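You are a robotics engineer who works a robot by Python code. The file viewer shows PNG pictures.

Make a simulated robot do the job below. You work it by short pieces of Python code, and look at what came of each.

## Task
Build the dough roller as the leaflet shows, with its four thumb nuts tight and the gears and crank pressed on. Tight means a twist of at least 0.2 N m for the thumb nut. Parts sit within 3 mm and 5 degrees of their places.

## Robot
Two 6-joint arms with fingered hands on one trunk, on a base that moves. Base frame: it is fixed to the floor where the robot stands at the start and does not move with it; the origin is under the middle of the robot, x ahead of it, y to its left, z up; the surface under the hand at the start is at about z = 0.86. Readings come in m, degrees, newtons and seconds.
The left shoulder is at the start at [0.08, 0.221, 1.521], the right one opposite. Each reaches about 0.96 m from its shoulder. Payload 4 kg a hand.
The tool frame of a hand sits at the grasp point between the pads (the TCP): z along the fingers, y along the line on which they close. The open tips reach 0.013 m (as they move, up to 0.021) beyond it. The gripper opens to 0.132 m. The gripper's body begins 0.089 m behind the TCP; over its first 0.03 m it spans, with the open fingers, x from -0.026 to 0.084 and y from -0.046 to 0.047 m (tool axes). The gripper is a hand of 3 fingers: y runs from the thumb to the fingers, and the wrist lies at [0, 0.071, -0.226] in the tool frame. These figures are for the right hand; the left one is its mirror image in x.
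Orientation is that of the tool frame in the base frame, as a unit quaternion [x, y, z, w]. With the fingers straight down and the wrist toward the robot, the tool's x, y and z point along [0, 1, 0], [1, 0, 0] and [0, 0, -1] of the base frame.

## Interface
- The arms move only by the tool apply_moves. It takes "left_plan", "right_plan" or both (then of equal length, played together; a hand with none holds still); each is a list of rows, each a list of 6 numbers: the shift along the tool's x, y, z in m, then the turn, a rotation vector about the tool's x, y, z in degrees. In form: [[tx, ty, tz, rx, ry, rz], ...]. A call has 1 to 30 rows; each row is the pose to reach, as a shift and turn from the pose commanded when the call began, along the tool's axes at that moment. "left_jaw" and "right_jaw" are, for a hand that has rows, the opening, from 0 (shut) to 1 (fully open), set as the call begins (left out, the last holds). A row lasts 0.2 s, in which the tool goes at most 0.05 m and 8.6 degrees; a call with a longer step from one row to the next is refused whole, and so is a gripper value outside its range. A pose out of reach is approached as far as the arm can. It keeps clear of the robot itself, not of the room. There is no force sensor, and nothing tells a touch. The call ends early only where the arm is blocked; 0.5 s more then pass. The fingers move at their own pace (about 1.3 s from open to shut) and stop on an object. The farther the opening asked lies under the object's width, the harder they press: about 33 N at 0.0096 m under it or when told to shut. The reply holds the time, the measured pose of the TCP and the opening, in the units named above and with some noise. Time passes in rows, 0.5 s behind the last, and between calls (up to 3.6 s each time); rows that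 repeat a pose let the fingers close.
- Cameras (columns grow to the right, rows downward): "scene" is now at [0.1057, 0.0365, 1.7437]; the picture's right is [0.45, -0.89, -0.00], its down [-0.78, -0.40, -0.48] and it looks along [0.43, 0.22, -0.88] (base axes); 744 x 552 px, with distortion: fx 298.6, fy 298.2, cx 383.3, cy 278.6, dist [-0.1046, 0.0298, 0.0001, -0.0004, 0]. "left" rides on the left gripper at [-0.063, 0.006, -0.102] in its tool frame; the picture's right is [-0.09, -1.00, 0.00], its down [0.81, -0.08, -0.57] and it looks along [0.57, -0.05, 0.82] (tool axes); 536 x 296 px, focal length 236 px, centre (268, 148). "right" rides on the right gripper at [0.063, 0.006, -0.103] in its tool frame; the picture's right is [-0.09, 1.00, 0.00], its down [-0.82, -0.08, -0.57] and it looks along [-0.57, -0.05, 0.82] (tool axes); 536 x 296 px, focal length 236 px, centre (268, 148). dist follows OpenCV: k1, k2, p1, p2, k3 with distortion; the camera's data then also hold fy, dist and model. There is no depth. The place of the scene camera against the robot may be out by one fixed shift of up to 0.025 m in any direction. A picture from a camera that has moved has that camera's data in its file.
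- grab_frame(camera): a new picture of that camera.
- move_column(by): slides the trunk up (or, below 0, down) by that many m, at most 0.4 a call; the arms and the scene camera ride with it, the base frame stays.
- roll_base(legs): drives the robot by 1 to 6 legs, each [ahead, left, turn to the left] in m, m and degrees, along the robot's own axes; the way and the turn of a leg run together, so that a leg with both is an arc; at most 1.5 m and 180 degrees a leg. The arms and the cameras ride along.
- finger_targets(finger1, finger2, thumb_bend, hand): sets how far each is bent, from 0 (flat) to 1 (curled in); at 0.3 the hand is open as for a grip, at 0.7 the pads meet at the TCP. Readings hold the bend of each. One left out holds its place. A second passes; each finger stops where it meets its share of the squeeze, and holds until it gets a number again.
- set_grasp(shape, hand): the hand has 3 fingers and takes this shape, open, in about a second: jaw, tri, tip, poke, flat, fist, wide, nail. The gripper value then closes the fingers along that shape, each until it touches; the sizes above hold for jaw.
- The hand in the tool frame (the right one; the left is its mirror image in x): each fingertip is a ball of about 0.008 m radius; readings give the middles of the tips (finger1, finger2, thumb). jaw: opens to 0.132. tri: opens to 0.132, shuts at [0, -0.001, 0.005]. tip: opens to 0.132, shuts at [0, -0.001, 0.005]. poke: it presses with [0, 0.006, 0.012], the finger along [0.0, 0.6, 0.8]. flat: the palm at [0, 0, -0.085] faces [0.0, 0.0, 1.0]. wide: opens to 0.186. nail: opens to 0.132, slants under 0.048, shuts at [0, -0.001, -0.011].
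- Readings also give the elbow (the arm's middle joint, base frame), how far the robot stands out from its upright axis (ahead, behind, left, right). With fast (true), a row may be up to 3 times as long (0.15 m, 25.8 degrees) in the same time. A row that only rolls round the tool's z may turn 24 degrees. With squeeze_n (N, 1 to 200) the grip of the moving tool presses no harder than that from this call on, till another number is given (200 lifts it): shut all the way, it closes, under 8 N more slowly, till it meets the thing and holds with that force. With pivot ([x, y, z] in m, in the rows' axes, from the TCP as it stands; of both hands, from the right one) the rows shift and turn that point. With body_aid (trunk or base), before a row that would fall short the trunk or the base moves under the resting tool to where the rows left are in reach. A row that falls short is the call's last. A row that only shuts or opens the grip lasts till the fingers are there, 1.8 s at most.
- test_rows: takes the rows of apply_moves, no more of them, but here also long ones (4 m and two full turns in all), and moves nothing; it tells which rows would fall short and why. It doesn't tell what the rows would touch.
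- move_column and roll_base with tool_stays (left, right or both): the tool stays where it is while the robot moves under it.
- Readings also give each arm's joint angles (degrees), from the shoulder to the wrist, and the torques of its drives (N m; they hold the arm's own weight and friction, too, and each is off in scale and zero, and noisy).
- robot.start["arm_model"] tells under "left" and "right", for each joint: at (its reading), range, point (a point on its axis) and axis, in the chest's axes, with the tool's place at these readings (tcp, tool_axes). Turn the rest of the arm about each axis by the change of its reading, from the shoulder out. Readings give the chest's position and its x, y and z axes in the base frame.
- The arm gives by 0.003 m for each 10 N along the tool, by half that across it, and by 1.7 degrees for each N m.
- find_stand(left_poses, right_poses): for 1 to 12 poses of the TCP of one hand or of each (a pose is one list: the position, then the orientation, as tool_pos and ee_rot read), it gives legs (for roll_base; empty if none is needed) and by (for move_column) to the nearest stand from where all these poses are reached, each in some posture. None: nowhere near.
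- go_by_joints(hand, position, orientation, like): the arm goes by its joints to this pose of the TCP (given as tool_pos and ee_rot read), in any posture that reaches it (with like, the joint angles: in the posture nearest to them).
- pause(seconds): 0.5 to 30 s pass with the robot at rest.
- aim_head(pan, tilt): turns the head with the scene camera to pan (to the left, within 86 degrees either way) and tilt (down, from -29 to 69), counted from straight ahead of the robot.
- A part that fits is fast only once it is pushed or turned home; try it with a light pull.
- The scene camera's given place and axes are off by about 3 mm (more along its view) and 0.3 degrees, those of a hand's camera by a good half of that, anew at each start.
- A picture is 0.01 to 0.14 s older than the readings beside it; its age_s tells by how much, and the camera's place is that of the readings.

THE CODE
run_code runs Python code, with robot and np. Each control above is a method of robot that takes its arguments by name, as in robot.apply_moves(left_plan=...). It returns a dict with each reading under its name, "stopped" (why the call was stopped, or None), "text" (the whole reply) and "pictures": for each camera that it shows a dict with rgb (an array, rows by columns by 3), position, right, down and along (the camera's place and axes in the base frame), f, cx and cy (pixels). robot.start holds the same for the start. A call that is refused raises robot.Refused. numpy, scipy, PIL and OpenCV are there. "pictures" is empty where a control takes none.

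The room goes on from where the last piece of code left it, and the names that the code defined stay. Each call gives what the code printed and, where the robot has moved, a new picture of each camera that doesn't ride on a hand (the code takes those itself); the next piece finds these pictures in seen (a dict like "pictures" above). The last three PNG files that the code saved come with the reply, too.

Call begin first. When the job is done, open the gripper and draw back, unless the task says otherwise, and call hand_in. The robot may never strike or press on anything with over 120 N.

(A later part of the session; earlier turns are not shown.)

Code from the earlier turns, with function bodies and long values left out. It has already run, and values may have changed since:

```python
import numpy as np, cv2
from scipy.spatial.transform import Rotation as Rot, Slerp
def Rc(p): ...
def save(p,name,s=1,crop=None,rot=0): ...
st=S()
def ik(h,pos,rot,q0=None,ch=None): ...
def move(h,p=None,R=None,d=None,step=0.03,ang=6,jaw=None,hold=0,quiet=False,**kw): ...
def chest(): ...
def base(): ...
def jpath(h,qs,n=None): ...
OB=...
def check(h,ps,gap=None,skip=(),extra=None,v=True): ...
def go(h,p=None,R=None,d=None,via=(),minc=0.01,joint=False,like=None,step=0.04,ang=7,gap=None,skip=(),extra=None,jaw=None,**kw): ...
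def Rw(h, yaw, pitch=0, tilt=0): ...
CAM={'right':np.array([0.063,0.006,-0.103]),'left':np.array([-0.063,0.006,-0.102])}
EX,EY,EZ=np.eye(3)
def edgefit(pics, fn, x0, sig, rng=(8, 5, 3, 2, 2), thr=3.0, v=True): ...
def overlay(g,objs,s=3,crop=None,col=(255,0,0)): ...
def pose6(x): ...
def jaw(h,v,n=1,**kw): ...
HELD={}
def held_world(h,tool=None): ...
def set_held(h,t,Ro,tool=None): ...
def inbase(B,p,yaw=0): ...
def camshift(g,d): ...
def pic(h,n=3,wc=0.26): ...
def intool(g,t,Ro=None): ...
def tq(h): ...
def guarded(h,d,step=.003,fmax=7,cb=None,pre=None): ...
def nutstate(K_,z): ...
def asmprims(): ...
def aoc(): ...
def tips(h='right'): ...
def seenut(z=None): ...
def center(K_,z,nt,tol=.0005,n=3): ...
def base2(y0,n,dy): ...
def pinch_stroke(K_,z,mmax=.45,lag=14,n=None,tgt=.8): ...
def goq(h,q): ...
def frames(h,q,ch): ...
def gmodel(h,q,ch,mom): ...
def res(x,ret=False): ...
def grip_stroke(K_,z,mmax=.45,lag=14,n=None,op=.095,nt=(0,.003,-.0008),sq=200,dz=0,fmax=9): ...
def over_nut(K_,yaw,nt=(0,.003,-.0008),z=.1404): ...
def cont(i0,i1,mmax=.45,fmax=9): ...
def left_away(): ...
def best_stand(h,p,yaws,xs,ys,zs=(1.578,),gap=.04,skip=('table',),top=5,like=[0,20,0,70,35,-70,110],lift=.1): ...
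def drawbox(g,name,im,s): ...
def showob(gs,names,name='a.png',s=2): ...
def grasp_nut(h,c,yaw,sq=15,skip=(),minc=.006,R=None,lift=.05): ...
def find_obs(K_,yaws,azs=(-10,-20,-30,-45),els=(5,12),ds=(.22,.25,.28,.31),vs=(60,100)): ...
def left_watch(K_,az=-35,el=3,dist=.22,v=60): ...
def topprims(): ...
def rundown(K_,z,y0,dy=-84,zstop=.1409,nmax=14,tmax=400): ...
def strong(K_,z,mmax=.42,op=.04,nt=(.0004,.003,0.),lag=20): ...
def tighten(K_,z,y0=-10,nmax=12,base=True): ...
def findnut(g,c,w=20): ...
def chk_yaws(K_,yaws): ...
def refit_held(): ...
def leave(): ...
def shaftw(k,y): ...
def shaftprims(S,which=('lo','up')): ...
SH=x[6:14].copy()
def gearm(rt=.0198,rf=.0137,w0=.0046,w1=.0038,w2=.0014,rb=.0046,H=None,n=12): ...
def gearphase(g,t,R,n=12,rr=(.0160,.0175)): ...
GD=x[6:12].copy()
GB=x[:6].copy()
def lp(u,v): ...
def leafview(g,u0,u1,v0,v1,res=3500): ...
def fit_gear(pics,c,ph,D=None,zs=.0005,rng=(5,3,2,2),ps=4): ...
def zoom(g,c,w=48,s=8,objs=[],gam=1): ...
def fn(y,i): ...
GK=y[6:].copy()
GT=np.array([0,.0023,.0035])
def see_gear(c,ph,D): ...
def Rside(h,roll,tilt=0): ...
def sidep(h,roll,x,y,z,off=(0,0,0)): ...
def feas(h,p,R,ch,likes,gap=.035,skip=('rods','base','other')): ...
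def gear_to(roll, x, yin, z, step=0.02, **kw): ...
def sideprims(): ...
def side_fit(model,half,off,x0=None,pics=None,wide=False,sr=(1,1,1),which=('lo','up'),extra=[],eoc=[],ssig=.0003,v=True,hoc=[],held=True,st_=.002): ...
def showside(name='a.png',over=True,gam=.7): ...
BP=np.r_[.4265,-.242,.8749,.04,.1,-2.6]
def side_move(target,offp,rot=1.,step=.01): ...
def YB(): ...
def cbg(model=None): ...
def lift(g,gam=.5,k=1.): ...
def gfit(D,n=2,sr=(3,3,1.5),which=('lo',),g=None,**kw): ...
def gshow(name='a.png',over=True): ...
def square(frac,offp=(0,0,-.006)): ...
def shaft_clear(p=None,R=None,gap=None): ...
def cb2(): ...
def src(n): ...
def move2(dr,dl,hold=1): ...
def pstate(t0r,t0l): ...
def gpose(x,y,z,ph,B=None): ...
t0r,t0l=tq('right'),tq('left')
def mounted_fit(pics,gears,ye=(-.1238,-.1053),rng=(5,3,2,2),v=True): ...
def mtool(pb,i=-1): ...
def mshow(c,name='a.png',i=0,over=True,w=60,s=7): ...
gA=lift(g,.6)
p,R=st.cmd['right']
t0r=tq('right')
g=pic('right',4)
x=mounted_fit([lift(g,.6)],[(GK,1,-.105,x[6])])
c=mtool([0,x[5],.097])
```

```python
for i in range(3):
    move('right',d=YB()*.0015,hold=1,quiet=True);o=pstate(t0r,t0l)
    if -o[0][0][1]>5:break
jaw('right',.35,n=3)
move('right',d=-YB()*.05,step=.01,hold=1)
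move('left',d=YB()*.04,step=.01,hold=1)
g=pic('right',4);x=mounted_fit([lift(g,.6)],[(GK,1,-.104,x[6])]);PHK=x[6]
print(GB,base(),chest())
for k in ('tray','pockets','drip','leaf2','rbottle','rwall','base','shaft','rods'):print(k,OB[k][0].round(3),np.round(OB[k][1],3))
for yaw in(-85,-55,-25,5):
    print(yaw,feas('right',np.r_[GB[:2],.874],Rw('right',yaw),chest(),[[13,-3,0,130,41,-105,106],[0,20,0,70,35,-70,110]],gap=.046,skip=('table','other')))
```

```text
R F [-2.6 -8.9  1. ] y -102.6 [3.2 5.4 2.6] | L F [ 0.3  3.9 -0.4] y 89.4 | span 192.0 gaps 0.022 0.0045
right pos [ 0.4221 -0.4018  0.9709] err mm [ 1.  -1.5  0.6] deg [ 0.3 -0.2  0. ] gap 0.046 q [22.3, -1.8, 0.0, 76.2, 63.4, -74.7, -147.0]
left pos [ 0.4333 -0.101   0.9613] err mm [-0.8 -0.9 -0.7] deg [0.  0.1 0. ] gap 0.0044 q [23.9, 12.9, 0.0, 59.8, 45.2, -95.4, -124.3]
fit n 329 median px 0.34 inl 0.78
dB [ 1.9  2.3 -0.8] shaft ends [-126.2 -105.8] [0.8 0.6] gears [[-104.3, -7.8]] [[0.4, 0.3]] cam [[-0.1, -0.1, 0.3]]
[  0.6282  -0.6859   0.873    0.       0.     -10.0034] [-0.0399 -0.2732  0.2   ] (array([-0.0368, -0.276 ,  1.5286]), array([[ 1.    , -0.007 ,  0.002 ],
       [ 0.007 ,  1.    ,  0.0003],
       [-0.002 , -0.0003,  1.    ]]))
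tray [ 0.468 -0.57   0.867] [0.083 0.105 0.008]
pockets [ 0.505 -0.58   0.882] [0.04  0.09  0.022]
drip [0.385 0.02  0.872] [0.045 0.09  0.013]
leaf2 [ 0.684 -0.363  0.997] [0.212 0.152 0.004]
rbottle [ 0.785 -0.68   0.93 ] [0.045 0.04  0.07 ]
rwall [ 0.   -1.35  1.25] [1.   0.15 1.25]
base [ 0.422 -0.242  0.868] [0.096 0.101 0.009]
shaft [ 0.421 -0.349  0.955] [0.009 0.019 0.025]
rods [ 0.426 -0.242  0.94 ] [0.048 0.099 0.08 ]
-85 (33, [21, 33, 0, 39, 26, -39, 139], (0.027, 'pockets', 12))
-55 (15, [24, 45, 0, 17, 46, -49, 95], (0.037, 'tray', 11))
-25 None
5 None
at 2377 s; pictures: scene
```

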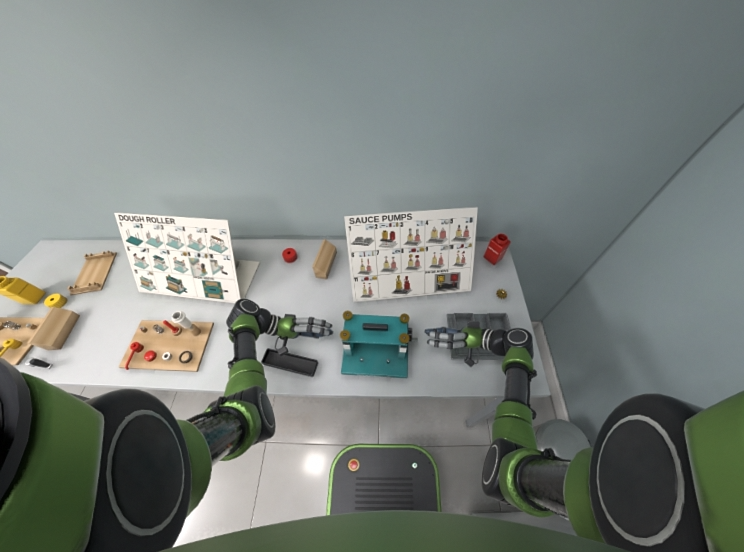

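```python
print(src('jpath'));print(src('check'))
p,R=sidep('right',100,0.03,-.22,.30)
go('right',p,R,via=[(st.cmd['right'][0]+[0,-.03,.06],st.cmd['right'][1])])
Rg=Rw('right',-85);pg=np.r_[GB[:2],0]+[-.05,.02,1.12]
q,e=ik('right',pg,Rg,[21,33,0,39,26,-39,139]);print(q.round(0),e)
ps=jpath('right',[q]);print(len(ps),check('right',ps,None,(),None),np.min([a[0][2] for a in ps]))
print(np.array([a[0] for a in ps[::4]]).round(2))
```

```text
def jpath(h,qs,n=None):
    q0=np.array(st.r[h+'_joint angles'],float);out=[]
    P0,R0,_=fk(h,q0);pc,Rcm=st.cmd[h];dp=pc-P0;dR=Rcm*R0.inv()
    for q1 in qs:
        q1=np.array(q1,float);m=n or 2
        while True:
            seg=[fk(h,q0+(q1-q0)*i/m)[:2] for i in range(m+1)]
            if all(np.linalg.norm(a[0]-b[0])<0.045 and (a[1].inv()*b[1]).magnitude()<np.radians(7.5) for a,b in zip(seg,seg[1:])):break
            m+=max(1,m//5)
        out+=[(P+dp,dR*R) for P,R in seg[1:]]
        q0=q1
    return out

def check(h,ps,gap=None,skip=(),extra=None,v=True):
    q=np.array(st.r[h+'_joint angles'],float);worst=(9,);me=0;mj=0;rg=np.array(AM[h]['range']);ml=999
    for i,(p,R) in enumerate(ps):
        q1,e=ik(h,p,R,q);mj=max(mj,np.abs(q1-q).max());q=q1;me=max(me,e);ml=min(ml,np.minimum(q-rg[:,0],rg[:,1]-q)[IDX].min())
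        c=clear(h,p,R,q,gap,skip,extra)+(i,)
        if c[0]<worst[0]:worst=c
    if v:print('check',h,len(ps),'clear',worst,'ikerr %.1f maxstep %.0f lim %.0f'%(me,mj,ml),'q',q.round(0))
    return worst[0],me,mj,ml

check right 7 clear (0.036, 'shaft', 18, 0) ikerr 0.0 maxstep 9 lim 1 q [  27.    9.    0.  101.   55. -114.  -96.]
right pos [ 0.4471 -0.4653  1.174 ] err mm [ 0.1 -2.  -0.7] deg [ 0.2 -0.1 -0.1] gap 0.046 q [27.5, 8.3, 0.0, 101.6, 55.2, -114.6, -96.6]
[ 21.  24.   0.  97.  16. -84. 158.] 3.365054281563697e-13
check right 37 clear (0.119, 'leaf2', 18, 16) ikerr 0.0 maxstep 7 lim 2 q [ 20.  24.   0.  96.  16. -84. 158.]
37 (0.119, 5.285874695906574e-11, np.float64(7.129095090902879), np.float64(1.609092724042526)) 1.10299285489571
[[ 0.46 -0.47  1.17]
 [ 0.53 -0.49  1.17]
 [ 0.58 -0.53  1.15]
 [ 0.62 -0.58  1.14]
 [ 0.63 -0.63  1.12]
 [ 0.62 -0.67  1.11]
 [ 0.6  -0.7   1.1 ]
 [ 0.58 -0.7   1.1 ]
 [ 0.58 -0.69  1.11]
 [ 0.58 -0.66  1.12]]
at 2379 s; pictures: scene
```

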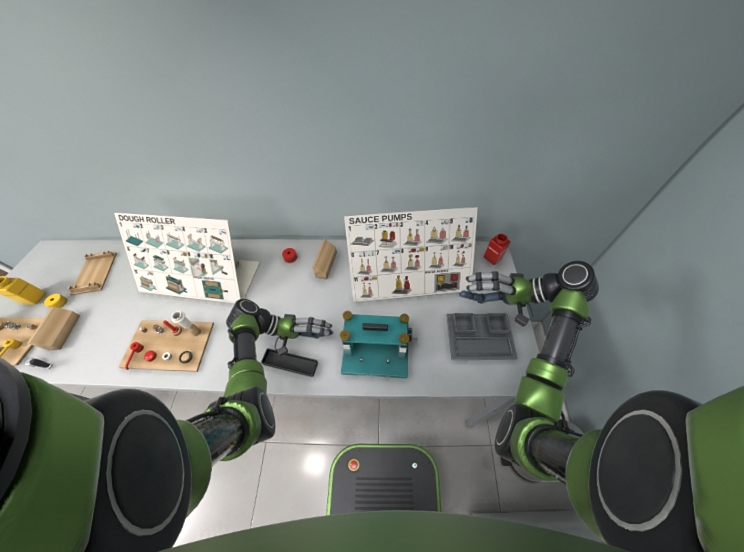

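```python
go('right',pg,Rg,joint=True,like=q)
p=np.r_[GB[:2],.873+.04]-Rg.apply(GT*[1,1,0])
go('right',p,Rg,via=[(p+[0,0,.08],Rg)],skip=('table',))
move('right',hold=1,quiet=True)
o=see_gear(GB[:3],GB[5],GD);print(o)
g=st.fit['pics'][0];save(g,'a.png',3)
```

```text
check right 38 clear (0.119, 'leaf2', 18, 16) ikerr 0.0 maxstep 7 lim 2 q [ 21.  24.   0.  97.  16. -84. 158.]
right pos [ 0.5784 -0.6677  1.1192] err mm [ 0.2 -1.8 -0.8] deg [0.1 0.1 0. ] gap 0.046 q [21.4, 23.6, 0.0, 98.0, 16.5, -84.7, 158.0]
check right 6 clear (0.04, 'pockets', 11, 5) ikerr 0.0 maxstep 9 lim 15 q [ 21.  30.   0.  52.  22. -47. 144.]
right pos [ 0.631  -0.6875  0.9121] err mm [ 0.5 -1.8 -0.9] deg [ 0.2 -0.1  0. ] gap 0.0459 q [21.4, 29.4, 0.0, 53.3, 22.6, -47.8, 144.0]
fit n 158 median px 0.26 inl 0.91
gear in tool [-1.1  3.  39.4] valley off -0.3
({'position': array([ 0.6307, -0.7497,  1.0125]), 'right': array([-1.    , -0.0001, -0.0009]), 'down': array([-0.0006,  0.8165,  0.5774]), 'along': array([ 0.0007,  0.5774, -0.8165]), 'f': 235.9, 'cx': 268.0, 'cy': 148.0, 'age_s': 0.026, 'rgb': array([[[131, 137, 142],
        [131, 138, 143],
        [132, 138, 143],
        ...,
        [140, 148, 152],
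        [141, 150, 154],
        [143, 151, 156]],

       [[132, 138, 144],
        [131, 137, 143],
        [130, 136, 142],
        ...,
        [139, 148, 152],
        [140, 149, 154],
        [141, 149, 154]],

       [[131, 137, 142],
        [130, 136, 141],
        [129, 135, 140],
        ...,
        [139, 148, 153],
        [139, 149, 153],
        [141, 149, 154]],

       ...,

       [[118, 131, 132],
        [117, 130, 132],
        [117, 130, 133],
        ...,
        [123, 128, 133],
        [120, 124, 130],
        [100, 104, 110]],

       [[117, 131, 132],
        [117, 130, 132],
        [117, 130, 133],
        ...,
        [172, 179, 184],
        [171, 179, 184],
        [170, 178, 183]],

       [[119, 132, 133],
        [118, 131, 133],
        [116, 130, 131],
        ...,
        [171, 179, 184],
        [170, 180, 185],
        [170, 181, 186]]], shape=(296, 536, 3), dtype=uint8), 'h': 'right', 'raw': (array([ 0.6295, -0.75  ,  1.0136]), Rotation.from_matrix(array([[-1.    ,  0.0023,  0.0035],
                            [ 0.0039,  0.8166,  0.5772],
                            [-0.0015,  0.5772, -0.8166]]))), 'cmd': (array([ 0.6305, -0.6857,  0.913 ]), Rotation.from_matrix(array([[ 0.0872, -0.9962,  0.    ],
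                            [-0.9962, -0.0872, -0.    ],
                            [ 0.    ,  0.    , -1.    ]]))), 'tool': (array([ 0.6306, -0.6865,  0.9114]), Rotation.from_matrix(array([[ 0.089 , -0.996 ,  0.0014],
                            [-0.996 , -0.089 ,  0.0014],
                            [-0.0012, -0.0015, -1.    ]]))), 'hands': [('left', (array([ 0.4332, -0.101 ,  0.9616]), Rotation.from_matrix(array([[ 0.9953, -0.0837, -0.0481],
                            [-0.0481,  0.0027, -0.9988],
                            [ 0.0837,  0.9965, -0.0013]]))), [[-0.0117, 0.0101, 0.0044], [0.0122, 0.0108, 0.0048], [-0.0003, -0.0121, 0.0048]]), ('right', (array([ 0.6306, -0.6865,  0.9114]), Rotation.from_matrix(array([[ 0.089 , -0.996 ,  0.0014],
                            [-0.996 , -0.089 ,  0.0014],
                            [-0.0012, -0.0015, -1.    ]]))), [[0.0118, 0.0311, 0.0052], [-0.0125, 0.0313, 0.0043], [-0.0001, -0.0324, 0.0041]])]}, array([  0.6276,  -0.6856,   0.872 ,   0.    ,   0.    , -10.2013]), array([-0.0011,  0.003 ,  0.0394]), np.float64(-0.3059315547905612))
at 2390 s; pictures: scene, a.png
```

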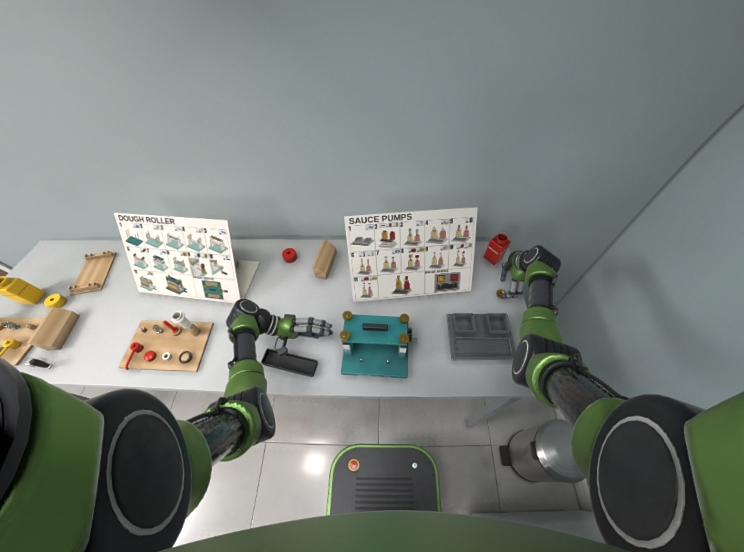

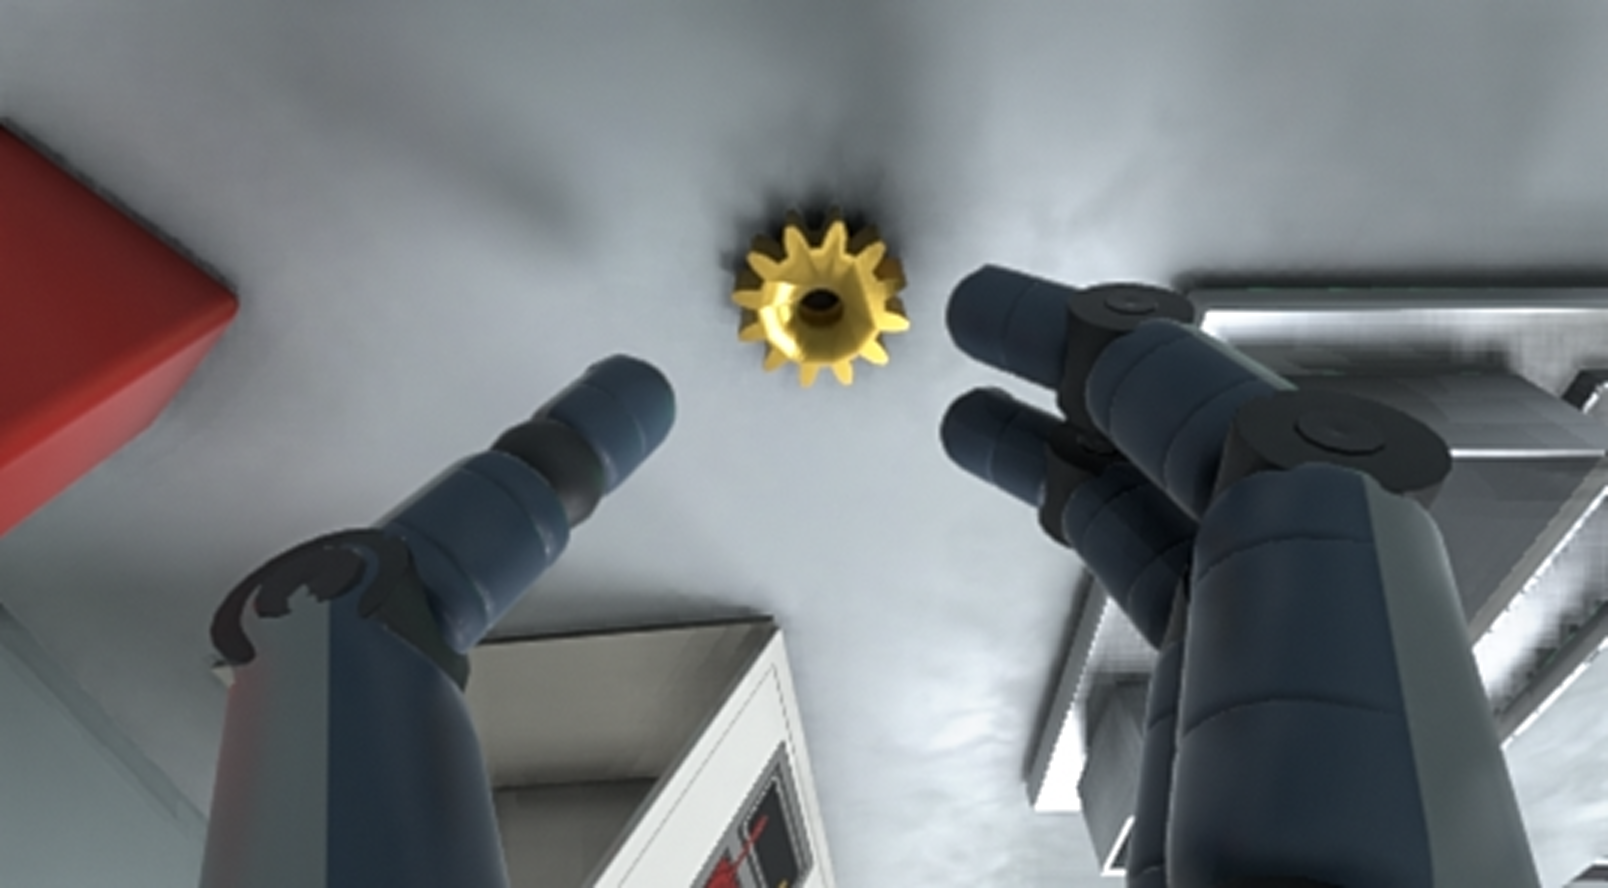

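```python
g,xg,c,vo=o
R=st.cmd['right'][1]
move('right',d=R.apply(c-[0,.0023,.015]),step=.01,hold=1)
g,xg,c,vo=see_gear(xg[:3],xg[5],GD)
move('right',d=R.apply(c-[0,.0023,.008]),step=.01,hold=1)
g,xg,c,vo=see_gear(xg[:3],xg[5],GD)
move('right',d=R.apply((c-[0,.0023,0])*[.7,.7,0])+[0,0,-.001],hold=1,quiet=True)
print(guarded('right',[0,0,-.009],step=.001,fmax=2.5))
g,xg,c,vo=see_gear(xg[:3],xg[5],GD);print(tips())
save(g,'a.png',3)
```

```text
right pos [ 0.6301 -0.6851  0.8877] err mm [ 0.4 -0.4 -0.9] deg [0.3 0.  0. ] gap 0.0459 q [21.2, 30.7, 0.0, 46.9, 24.5, -43.1, 141.4]
fit n 159 median px 0.23 inl 0.92
gear in tool [-0.2  2.3 16.3] valley off -0.3
right pos [ 0.6291 -0.6843  0.8799] err mm [-0.6  0.2 -0.4] deg [0.1 0.1 0. ] gap 0.0459 q [21.1, 31.5, 0.0, 44.2, 25.3, -41.3, 140.2]
fit n 159 median px 0.24 inl 0.93
gear in tool [0.  2.5 8.2] valley off -0.2
    1.0 mm  F [-0. -0. -0.] lag -0.4 gap 0.0459 
    2.0 mm  F [ 0.2 -0.4 -0.5] lag -0.4 gap 0.0459 
    3.0 mm  F [-0.8  0.2  0.6] lag -0.3 gap 0.0459 
    4.0 mm  F [-0.9  0.4  1.2] lag 0.3 gap 0.0459 
    5.0 mm  F [-1.4 -0.8  3.1] lag 1.3 gap 0.0457 
(np.float64(0.005), True)
fit n 159 median px 0.24 inl 0.89
gear in tool [-0.8  2.2  3.7] valley off -0.2
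[[11.8, 31.1, 5.2], [-12.5, 31.3, 4.3], [-0.1, -32.4, 4.1]]
at 2396 s; pictures: scene, a.png
```

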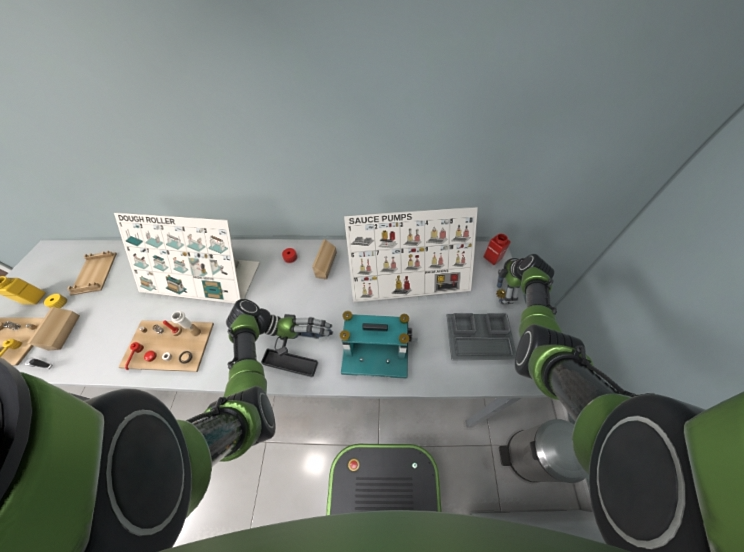

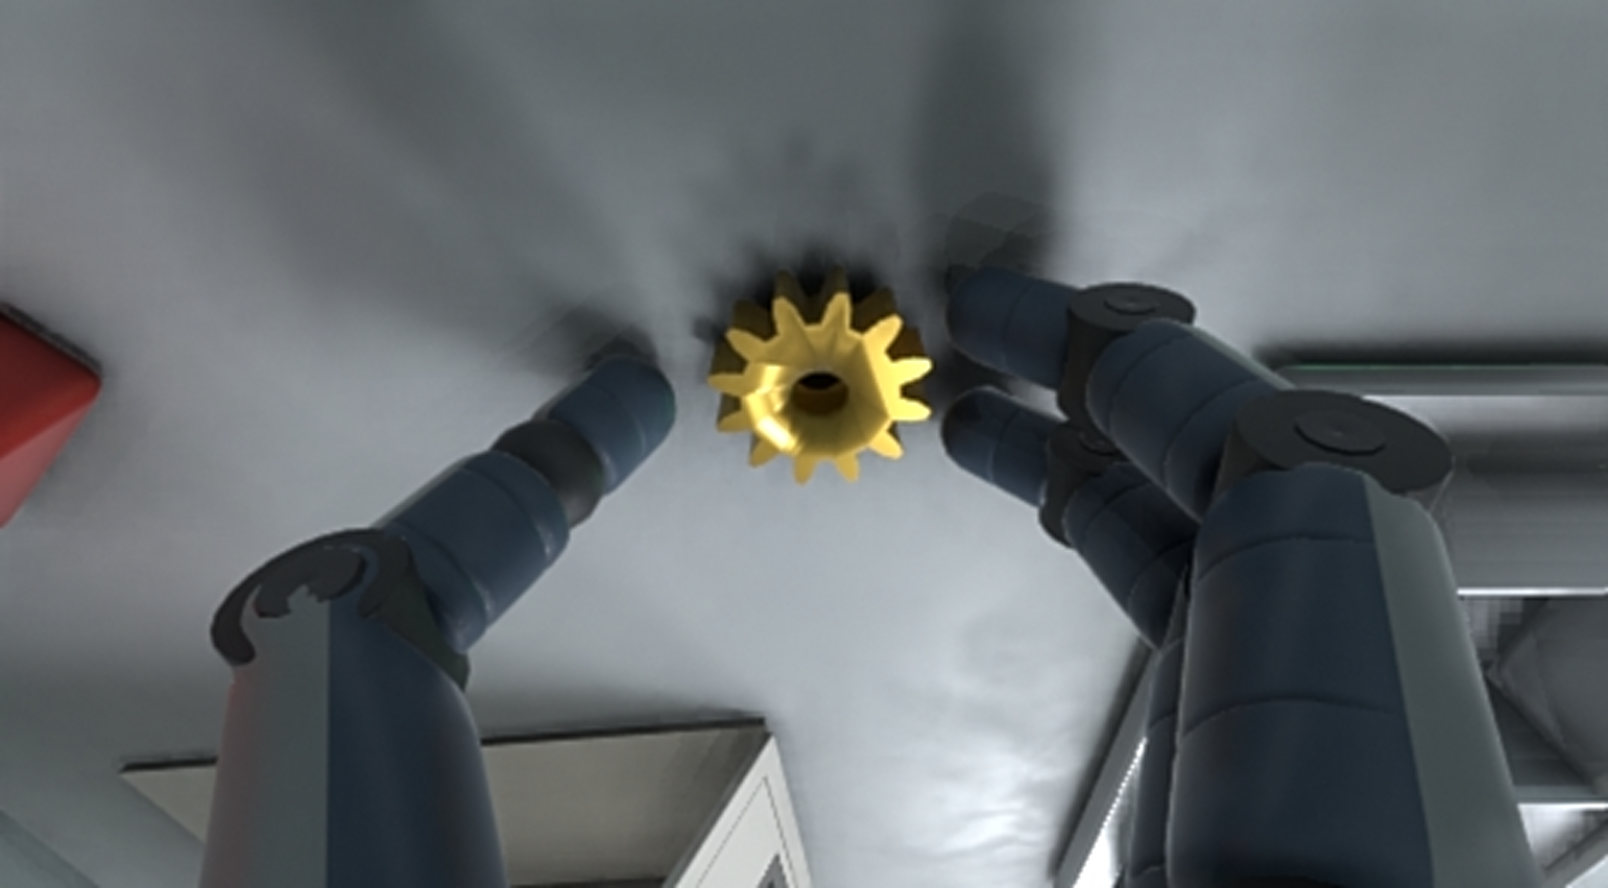

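```python
move('right',d=[0,0,.0007],hold=1,quiet=True)
jaw('right',.15,n=3,squeeze_n=12);print(tips(),st.r['right_finger_gap'])
g,xg2,c,vo=see_gear(xg[:3],xg[5],GD)
set_held('right',*pose6(xg2)[::-1],g['tool'])
move('right',d=[0,0,.024],step=.008,hold=1)
print(tips())
g=pic('right',4);t0,R0=held_world('right',g['tool'])
def heldgear(g,D,sr=3):
    t0,R0=held_world('right',g['tool']);pr=gearm(*D)
    x=edgefit([g],lambda x,i:(g,[(pr,R0*Rot.from_rotvec(np.radians(x[3:])),t0+x[:3],[])]),np.zeros(6),[.002,.002,.002,sr,sr,3],rng=(5,3,2,2))
    t,R=intool(g,t0+x[:3],R0*Rot.from_rotvec(np.radians(x[3:])));print('in tool',(t*1e3).round(1),'axis',np.degrees(R.apply(EZ)[:2]).round(1),'sd',(st.fit['sd']*[1e3,1e3,1e3,1,1,1]).round(2));return t,R
hg=heldgear(g,GD)
gg,objs=st.fit['fn'](st.fit['x'],0);save(zoom(g,t0,48,8,objs),'a.png')
```

```text
[[11.6, 22.5, 4.5], [-10.5, 21.6, 5.5], [-0.1, -21.7, 2.8]] 0.0303
fit n 106 median px 0.23 inl 0.90
gear in tool [-0.8  2.5  2.7] valley off 0.2
right pos [ 0.6303 -0.6857  0.8993] err mm [ 0.6 -1.2  0.3] deg [ 0.1 -0.1  0. ] gap 0.0298 q [21.3, 29.8, 0.0, 50.2, 23.5, -45.3, 142.7]
[[11.6, 22.5, 4.5], [-10.5, 21.6, 5.5], [-0.1, -21.7, 2.8]]
fit n 106 median px 0.30 inl 0.85
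in tool [-1.   2.4  3.3] axis [-0.7  1.1] sd [0.06 0.38 0.65 0.7  0.83 0.24]
at 2398 s; pictures: scene, a.png
```

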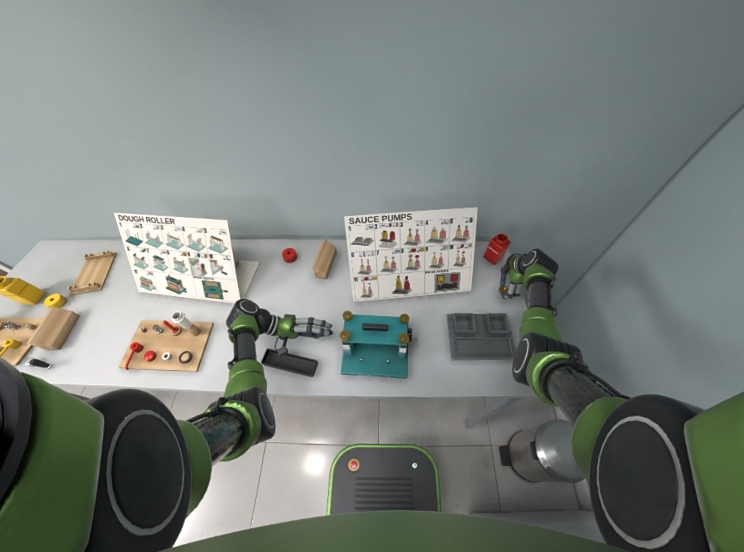

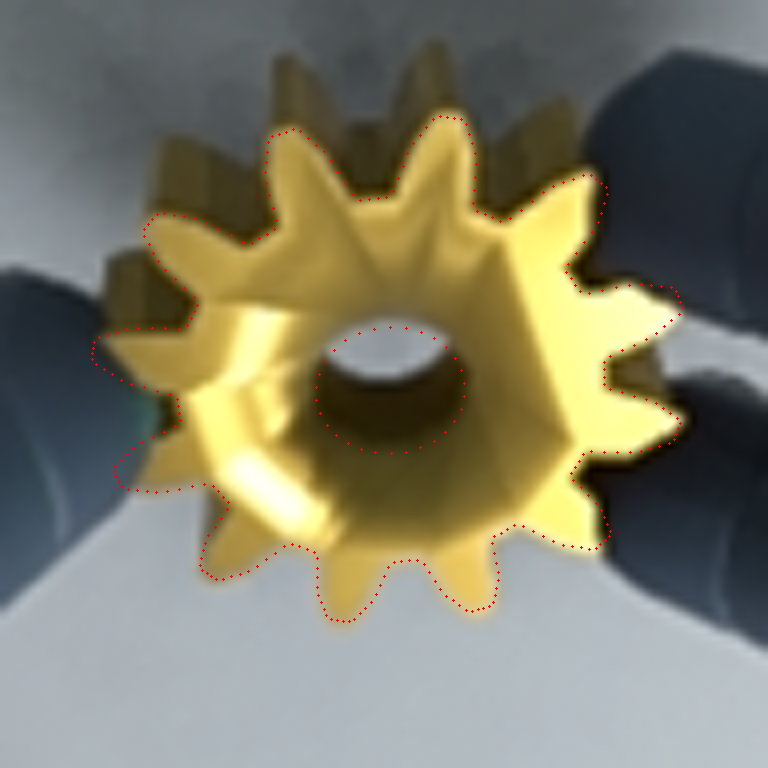

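```python
HELD['right']=hg
go('right',pg+[0,0,-.04],Rg,via=[(st.cmd['right'][0]+[0,0,.06],Rg)],skip=('table',),step=.025)
hg=heldgear(pic('right',3),GD);print(tips())
p,R=sidep('right',100,0.02,-.21,.21)
q,e=ik('right',p,R,[27,8,0,101,55,-110,-96]);print(q.round(0),e)
ps=jpath('right',[q]);print(len(ps),check('right',ps,None,(),None),np.min([a[0][2] for a in ps]))
print(np.array([a[0] for a in ps[::4]]).round(2))
```

```text
check right 9 clear (0.047, 'pockets', 11, 0) ikerr 0.0 maxstep 6 lim 15 q [ 21.  22.   0.  94.  16. -79. 157.]
right pos [ 0.5781 -0.6675  1.0805] err mm [-0.1 -1.6  0.5] deg [ 0.1 -0.2 -0.1] gap 0.0298 q [21.4, 21.1, 0.0, 94.7, 16.8, -79.0, 156.3]
fit n 105 median px 0.32 inl 0.85
in tool [-1.2  2.4  3.7] axis [-0.5  1. ] sd [0.06 0.39 0.67 0.72 0.86 0.24]
[[11.6, 22.5, 4.5], [-10.5, 21.6, 5.5], [-0.1, -21.7, 2.8]]
[  26.    5.    0.   90.   51. -105. -108.] 1.079854714529867e-13
check right 37 clear (0.089, 'leaf2', 18, 20) ikerr 0.0 maxstep 7 lim 11 q [  26.    6.    0.   89.   50. -104. -108.]
37 (0.089, 1.3346047232926915e-11, np.float64(7.158398220672169), np.float64(10.51248447039417)) 1.0466868252907746
[[ 0.57 -0.67  1.07]
 [ 0.57 -0.7   1.06]
 [ 0.58 -0.7   1.05]
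 [ 0.6  -0.69  1.05]
 [ 0.62 -0.66  1.05]
 [ 0.62 -0.61  1.05]
 [ 0.6  -0.56  1.06]
 [ 0.56 -0.51  1.07]
 [ 0.51 -0.47  1.08]
 [ 0.44 -0.45  1.08]]
at 2401 s; pictures: scene
```

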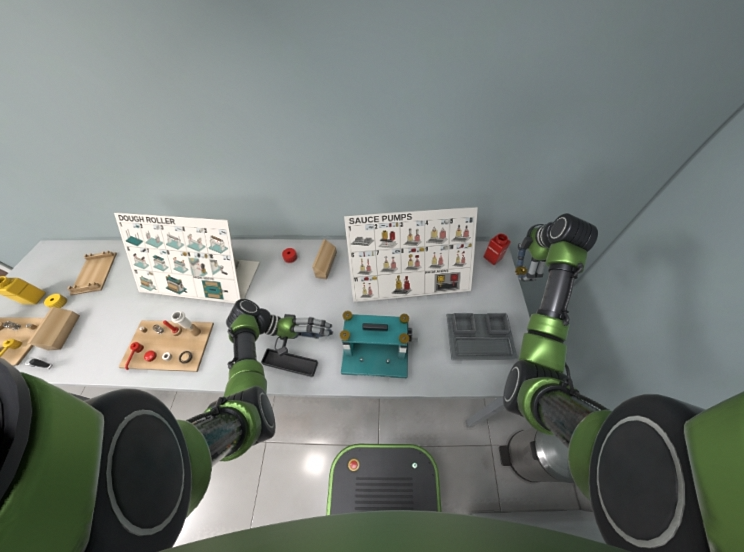

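```python
go('right',p,R,joint=True,like=q)
HELD['right']=hg
g=pic('right',3);hg=heldgear(g,GD);print(tips())
gg,objs=st.fit['fn'](st.fit['x'],0);save(zoom(g,objs[0][2],48,8,objs),'a.png')
for roll in (80,90,100,110):
    p1,R1=sidep('right',roll,0,-.117,.063,hg[0])
    print(roll,feas('right',p1,R1,chest(),[q],gap=.046,skip=('rods','shaft','other')))
```

```text
check right 38 clear (0.089, 'leaf2', 18, 20) ikerr 0.0 maxstep 7 lim 10 q [  26.    5.    0.   90.   51. -105. -108.]
right pos [ 0.4385 -0.4534  1.0859] err mm [ 1.1 -0.6  1.2] deg [-0.   0.1 -0.2] gap 0.0285 q [26.5, 4.8, 0.0, 91.1, 50.9, -105.5, -108.0]
fit n 108 median px 0.39 inl 0.85
in tool [-1.7  1.2  5.1] axis [ 0.1 -0.8] sd [0.43 0.65 0.07 0.77 0.86 0.29]
[[12.0, 21.0, 4.3], [-12.1, 20.5, 5.5], [-0.2, -23.2, 4.6]]
80 (23, [14, 7, 0, 62, 47, -91, -105], (0.013, 'pockets', 31))
90 (29, [14, 5, 0, 65, 49, -86, -112], (0.014, 'tray', 28))
100 (34, [15, 3, 0, 67, 52, -80, -120], (0.014, 'tray', 28))
110 (39, [15, 2, 0, 68, 55, -75, -129], (0.014, 'tray', 28))
at 2409 s; pictures: scene, a.png
```

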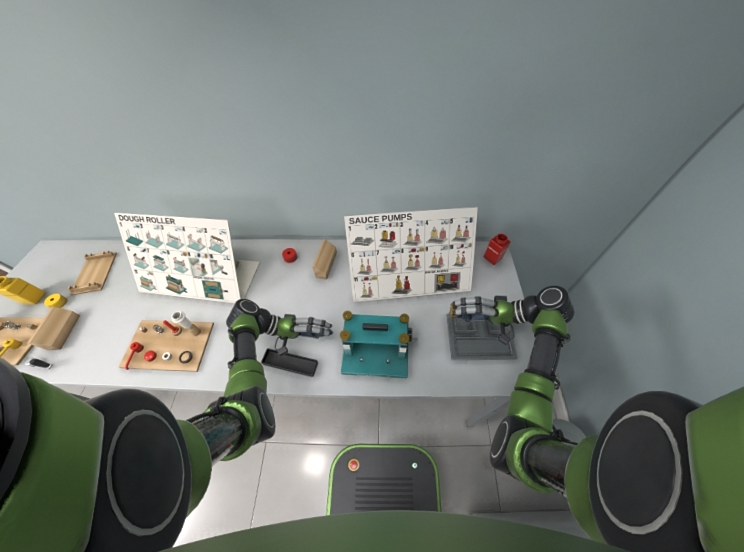

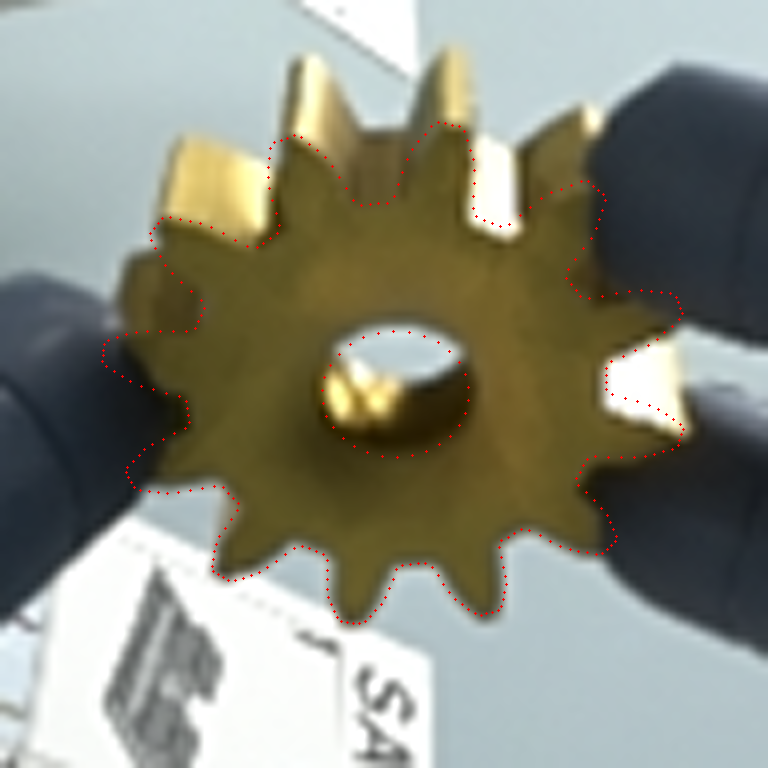

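```python
open('h45.py','w').write('''
def both_fit(g=None,D=None,xp=0.,ye=-.1243,v=True,rng=(5,3,2,2),sr=2):
    D=GD if D is None else D
    g=g or pic('right',4);st.g=g;gl=lift(g,.7);pr=asmprims()+sideprims();oc0=aoc();mb=gearm(*D);mk=gearm(*GK);t0,R0=held_world('right',g['tool'])
    def fn(x,i):
        gc=camshift(gl,x[6:12]);B=np.r_[BP[:2]+x[:2],BP[2:5],BP[5]+x[2]];RB,tB=pose6(B);S=SH.copy();S[3]=x[3]
        tk,Rk=gpose(S[4],x[4],S[5],x[5],B)
        Q=Rot.from_matrix(Rc(gc).T)*Rot.from_matrix(Rc(gl).T).inv()
        t=gc['position']+Q.apply(t0+x[12:15]-gl['position']);R=Q*R0*Rot.from_rotvec(np.radians(x[15:18]))
        c=t+R.apply([0,0,-.006]);hb=np.array([.0185,.0185,.0065])
        ob=(RB.inv().apply(c-tB),hb,RB.inv()*R);ok=(np.array([S[4],x[4]+.006,S[5]]),np.array([.018,.0058,.018]),Rot.identity())
        st.tmp=(B,t,R,gc)
        return gc,[(mb,R,t,[]),(mk,Rk,tk,[(Rk.inv().apply(c-tk),hb,Rk.inv()*R)]),(pr,RB,tB,[ob,ok]+oc0),(shaftprims(S,('lo',)),RB,tB,[ob])]
    x0=np.r_[.0015,.002,-.3,ye,-.1043,PHK,np.zeros(12)]
    x=edgefit([gl],fn,x0,np.r_[.002,.002,.7,.001,.0008,3,[.0005]*3,[.15]*3,[.002]*3,sr,sr,3],rng=rng,v=False)
    fn(x,0);B,t,R,gc=st.tmp;RB,tB=pose6(B)
    p,Rt=g['tool'];Q=Rot.from_matrix(Rc(gc).T)*Rot.from_matrix(Rc(gl).T).inv();Rt2=Q*Rt;p2=gc['position']+Q.apply(p-gl['position'])
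    tt=Rt2.inv().apply(t-p2);HELD['right']=(tt.copy(),Rt2.inv()*R)
    ray=tt-CAM['right'];tc=tt+ray*(xp-tt[0])/ray[0]
    tb=RB.inv().apply(p2+Rt2.apply(tc)-tB);Rb=RB.inv()*R;ax=Rb.apply(EZ);u=Rb.apply([1,0,0]);ph=np.degrees(np.arctan2(u[2],u[0]))
    inner=tb-ax*.012;dph=(ph-(15-x[5])+15)%30-15
    st.bf=dict(B=B,tb=tb,tc=tc,inner=inner,ax=ax,dph=dph,x=x,Rb=Rb)
    if v:print('inner-axis',((inner-[SH[0],0,SH[1]])*1e3).round(2),'tilt X,Z',np.degrees(ax[[0,2]]).round(1),'dphase %.1f'%dph,'| tool',(tt*1e3).round(1),(tc*1e3).round(1),'| dB',(x[:3]*[1e3,1e3,1]).round(1),'end %.1f K %.1f %.1f'%(x[3]*1e3,x[4]*1e3,x[5]),'inl %.2f'%np.mean(np.abs(st.fit['r'])<.7))
    return inner
def bshow(name='a.png',over=True,w=64,s=7):
    g,objs=st.fit['fn'](st.fit['x'],0);save(zoom(g,objs[0][2]+objs[0][1].apply([0,0,-.02]),w,s,objs if over else []),name)
def bmove(y=None,rot=1.,ph=1.,k=1.,off=(0,0),step=.008):
    f=st.bf;RB=pose6(f['B'])[0];p0,R0=st.cmd['right']
    w=np.cross(f['ax'],[0,-1,0])*rot+np.radians(f['dph'])*ph*np.array([0,1,0]);Q=Rot.from_rotvec(RB.apply(w))
    c=p0+R0.apply(f['tc']+[0,0,.012]);d=np.array([SH[0]+off[0],0,SH[1]+off[1]])-f['inner'];d*=k;d[1]=0 if y is None else y-f['inner'][1]
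    move('right',c+RB.apply(d)+Q.apply(p0-c),Q*R0,step=step,hold=1,quiet=True)
''');exec(open('h45.py').read())
HELD['right']=hg
p1,R1=sidep('right',97.5,0.0015,-.146,.063,(0,.0012,.0022))
go('right',p1,R1,via=[(p1+[0,-.012,.05],R1)],skip=('rods','shaft'),minc=.008,step=.03)
move('right',hold=1,quiet=True)
both_fit(rng=(8,5,3,2,2));bshow();save(st.g,'b.png',3)
```

```text
check right 6 clear (0.009, 'tray', 24, 5) ikerr 0.0 maxstep 6 lim 13 q [  18.    5.    0.   65.   50.  -84. -121.]
right pos [ 0.4228 -0.3911  0.9364] err mm [ 1.3 -1.  -0.2] deg [ 0.3 -0.2  0.1] gap 0.0285 q [18.8, 4.8, 0.0, 65.6, 50.1, -84.7, -121.1]
inner-axis [   1.57 -138.72    0.28] tilt X,Z [ 2.5 -0.3] dphase 1.8 | tool [-1.6  1.8  4.7] [0.  1.9 2. ] | dB [ 2.8  3.8 -1.2] end -124.3 K -104.3 -6.0 inl 0.77
at 2411 s; pictures: scene, a.png, b.png
```

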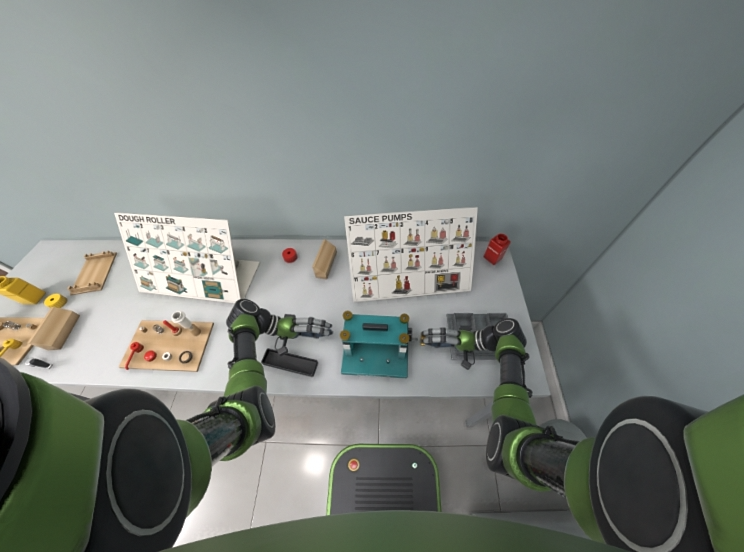

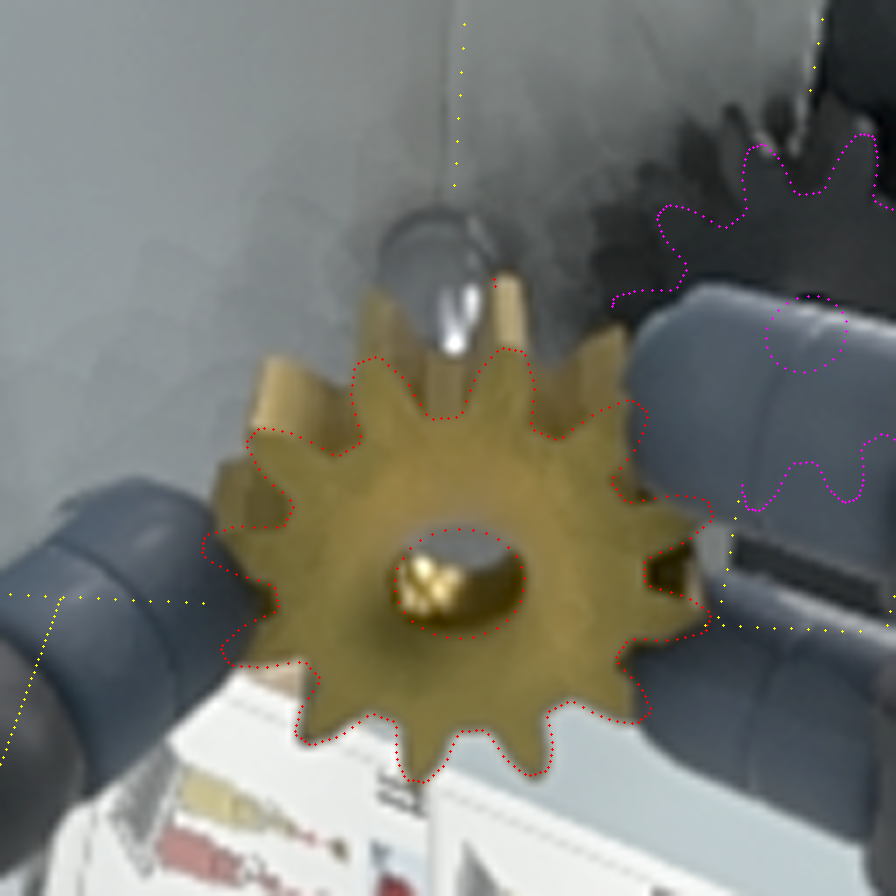

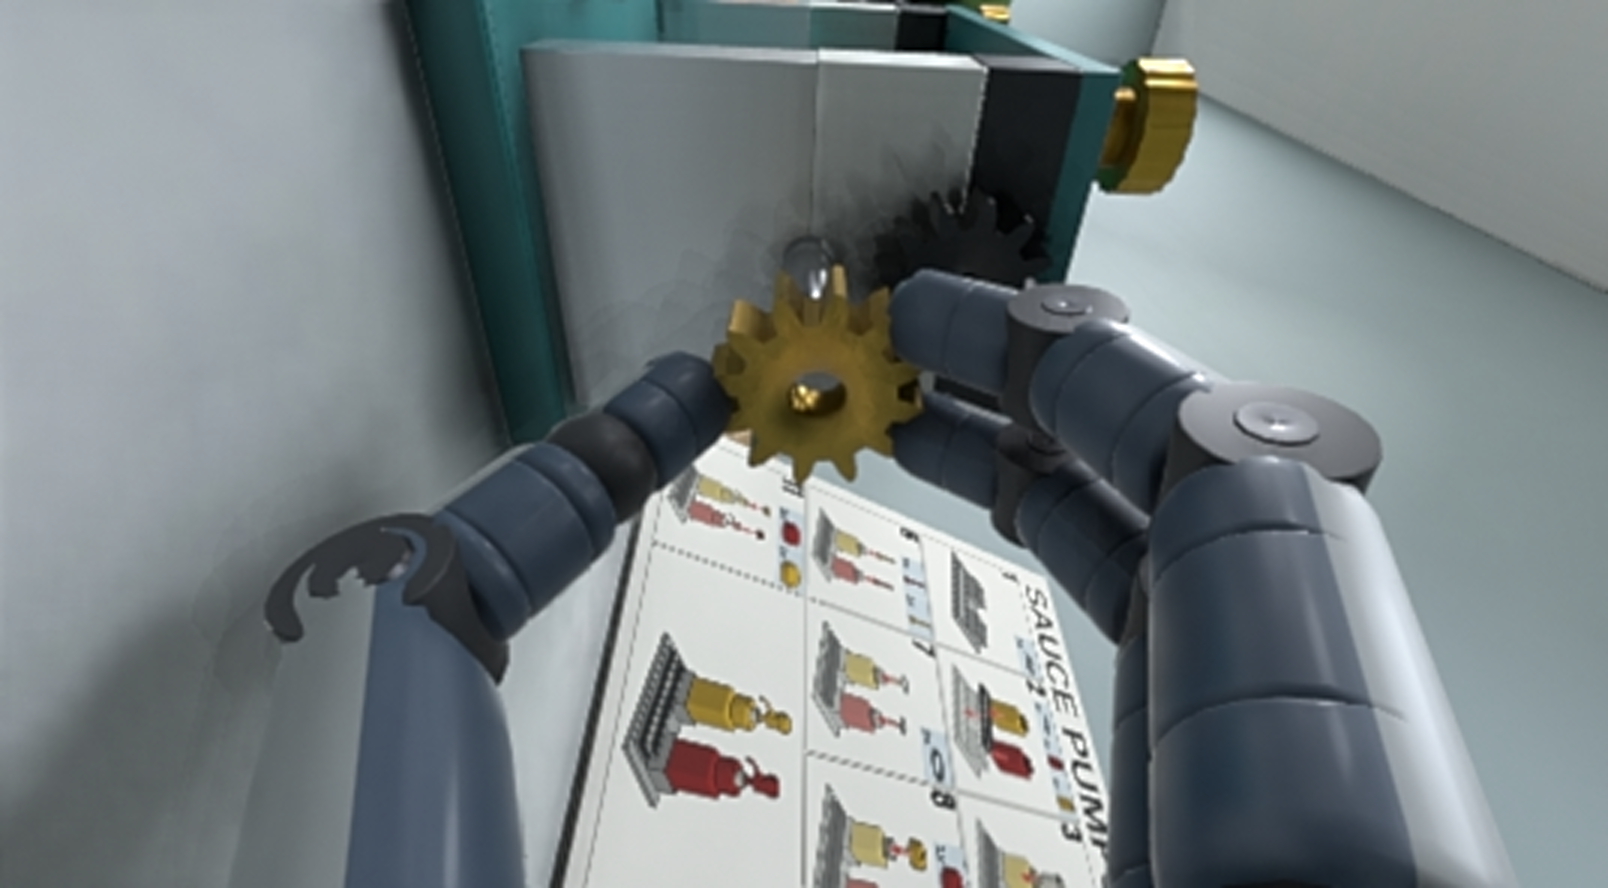

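```python
gc,objs=st.fit['fn'](st.fit['x'],0)
B=st.bf['B'];RB,tB=pose6(B)
col=[('circ',[SH[0],-.092,SH[1]],-EY,.006),('cyl',[SH[0],-.092,SH[1]],[SH[0],-.123,SH[1]],.0046)]
g2=dict(gc);g2['rgb']=lift(st.g,.5)['rgb']
save(overlay(g2,objs+[(col,RB,tB,[])],6,(160,0,410,150)),'a.png')
save(overlay(g2,[],12,(235,55,345,125)),'b.png')
print(st.bf['x'][6:12])
```

```text
[-0.0001 -0.0001 -0.0006 -0.1682 -0.2377  0.0598]
at 2411 s; pictures: a.png, b.png
```

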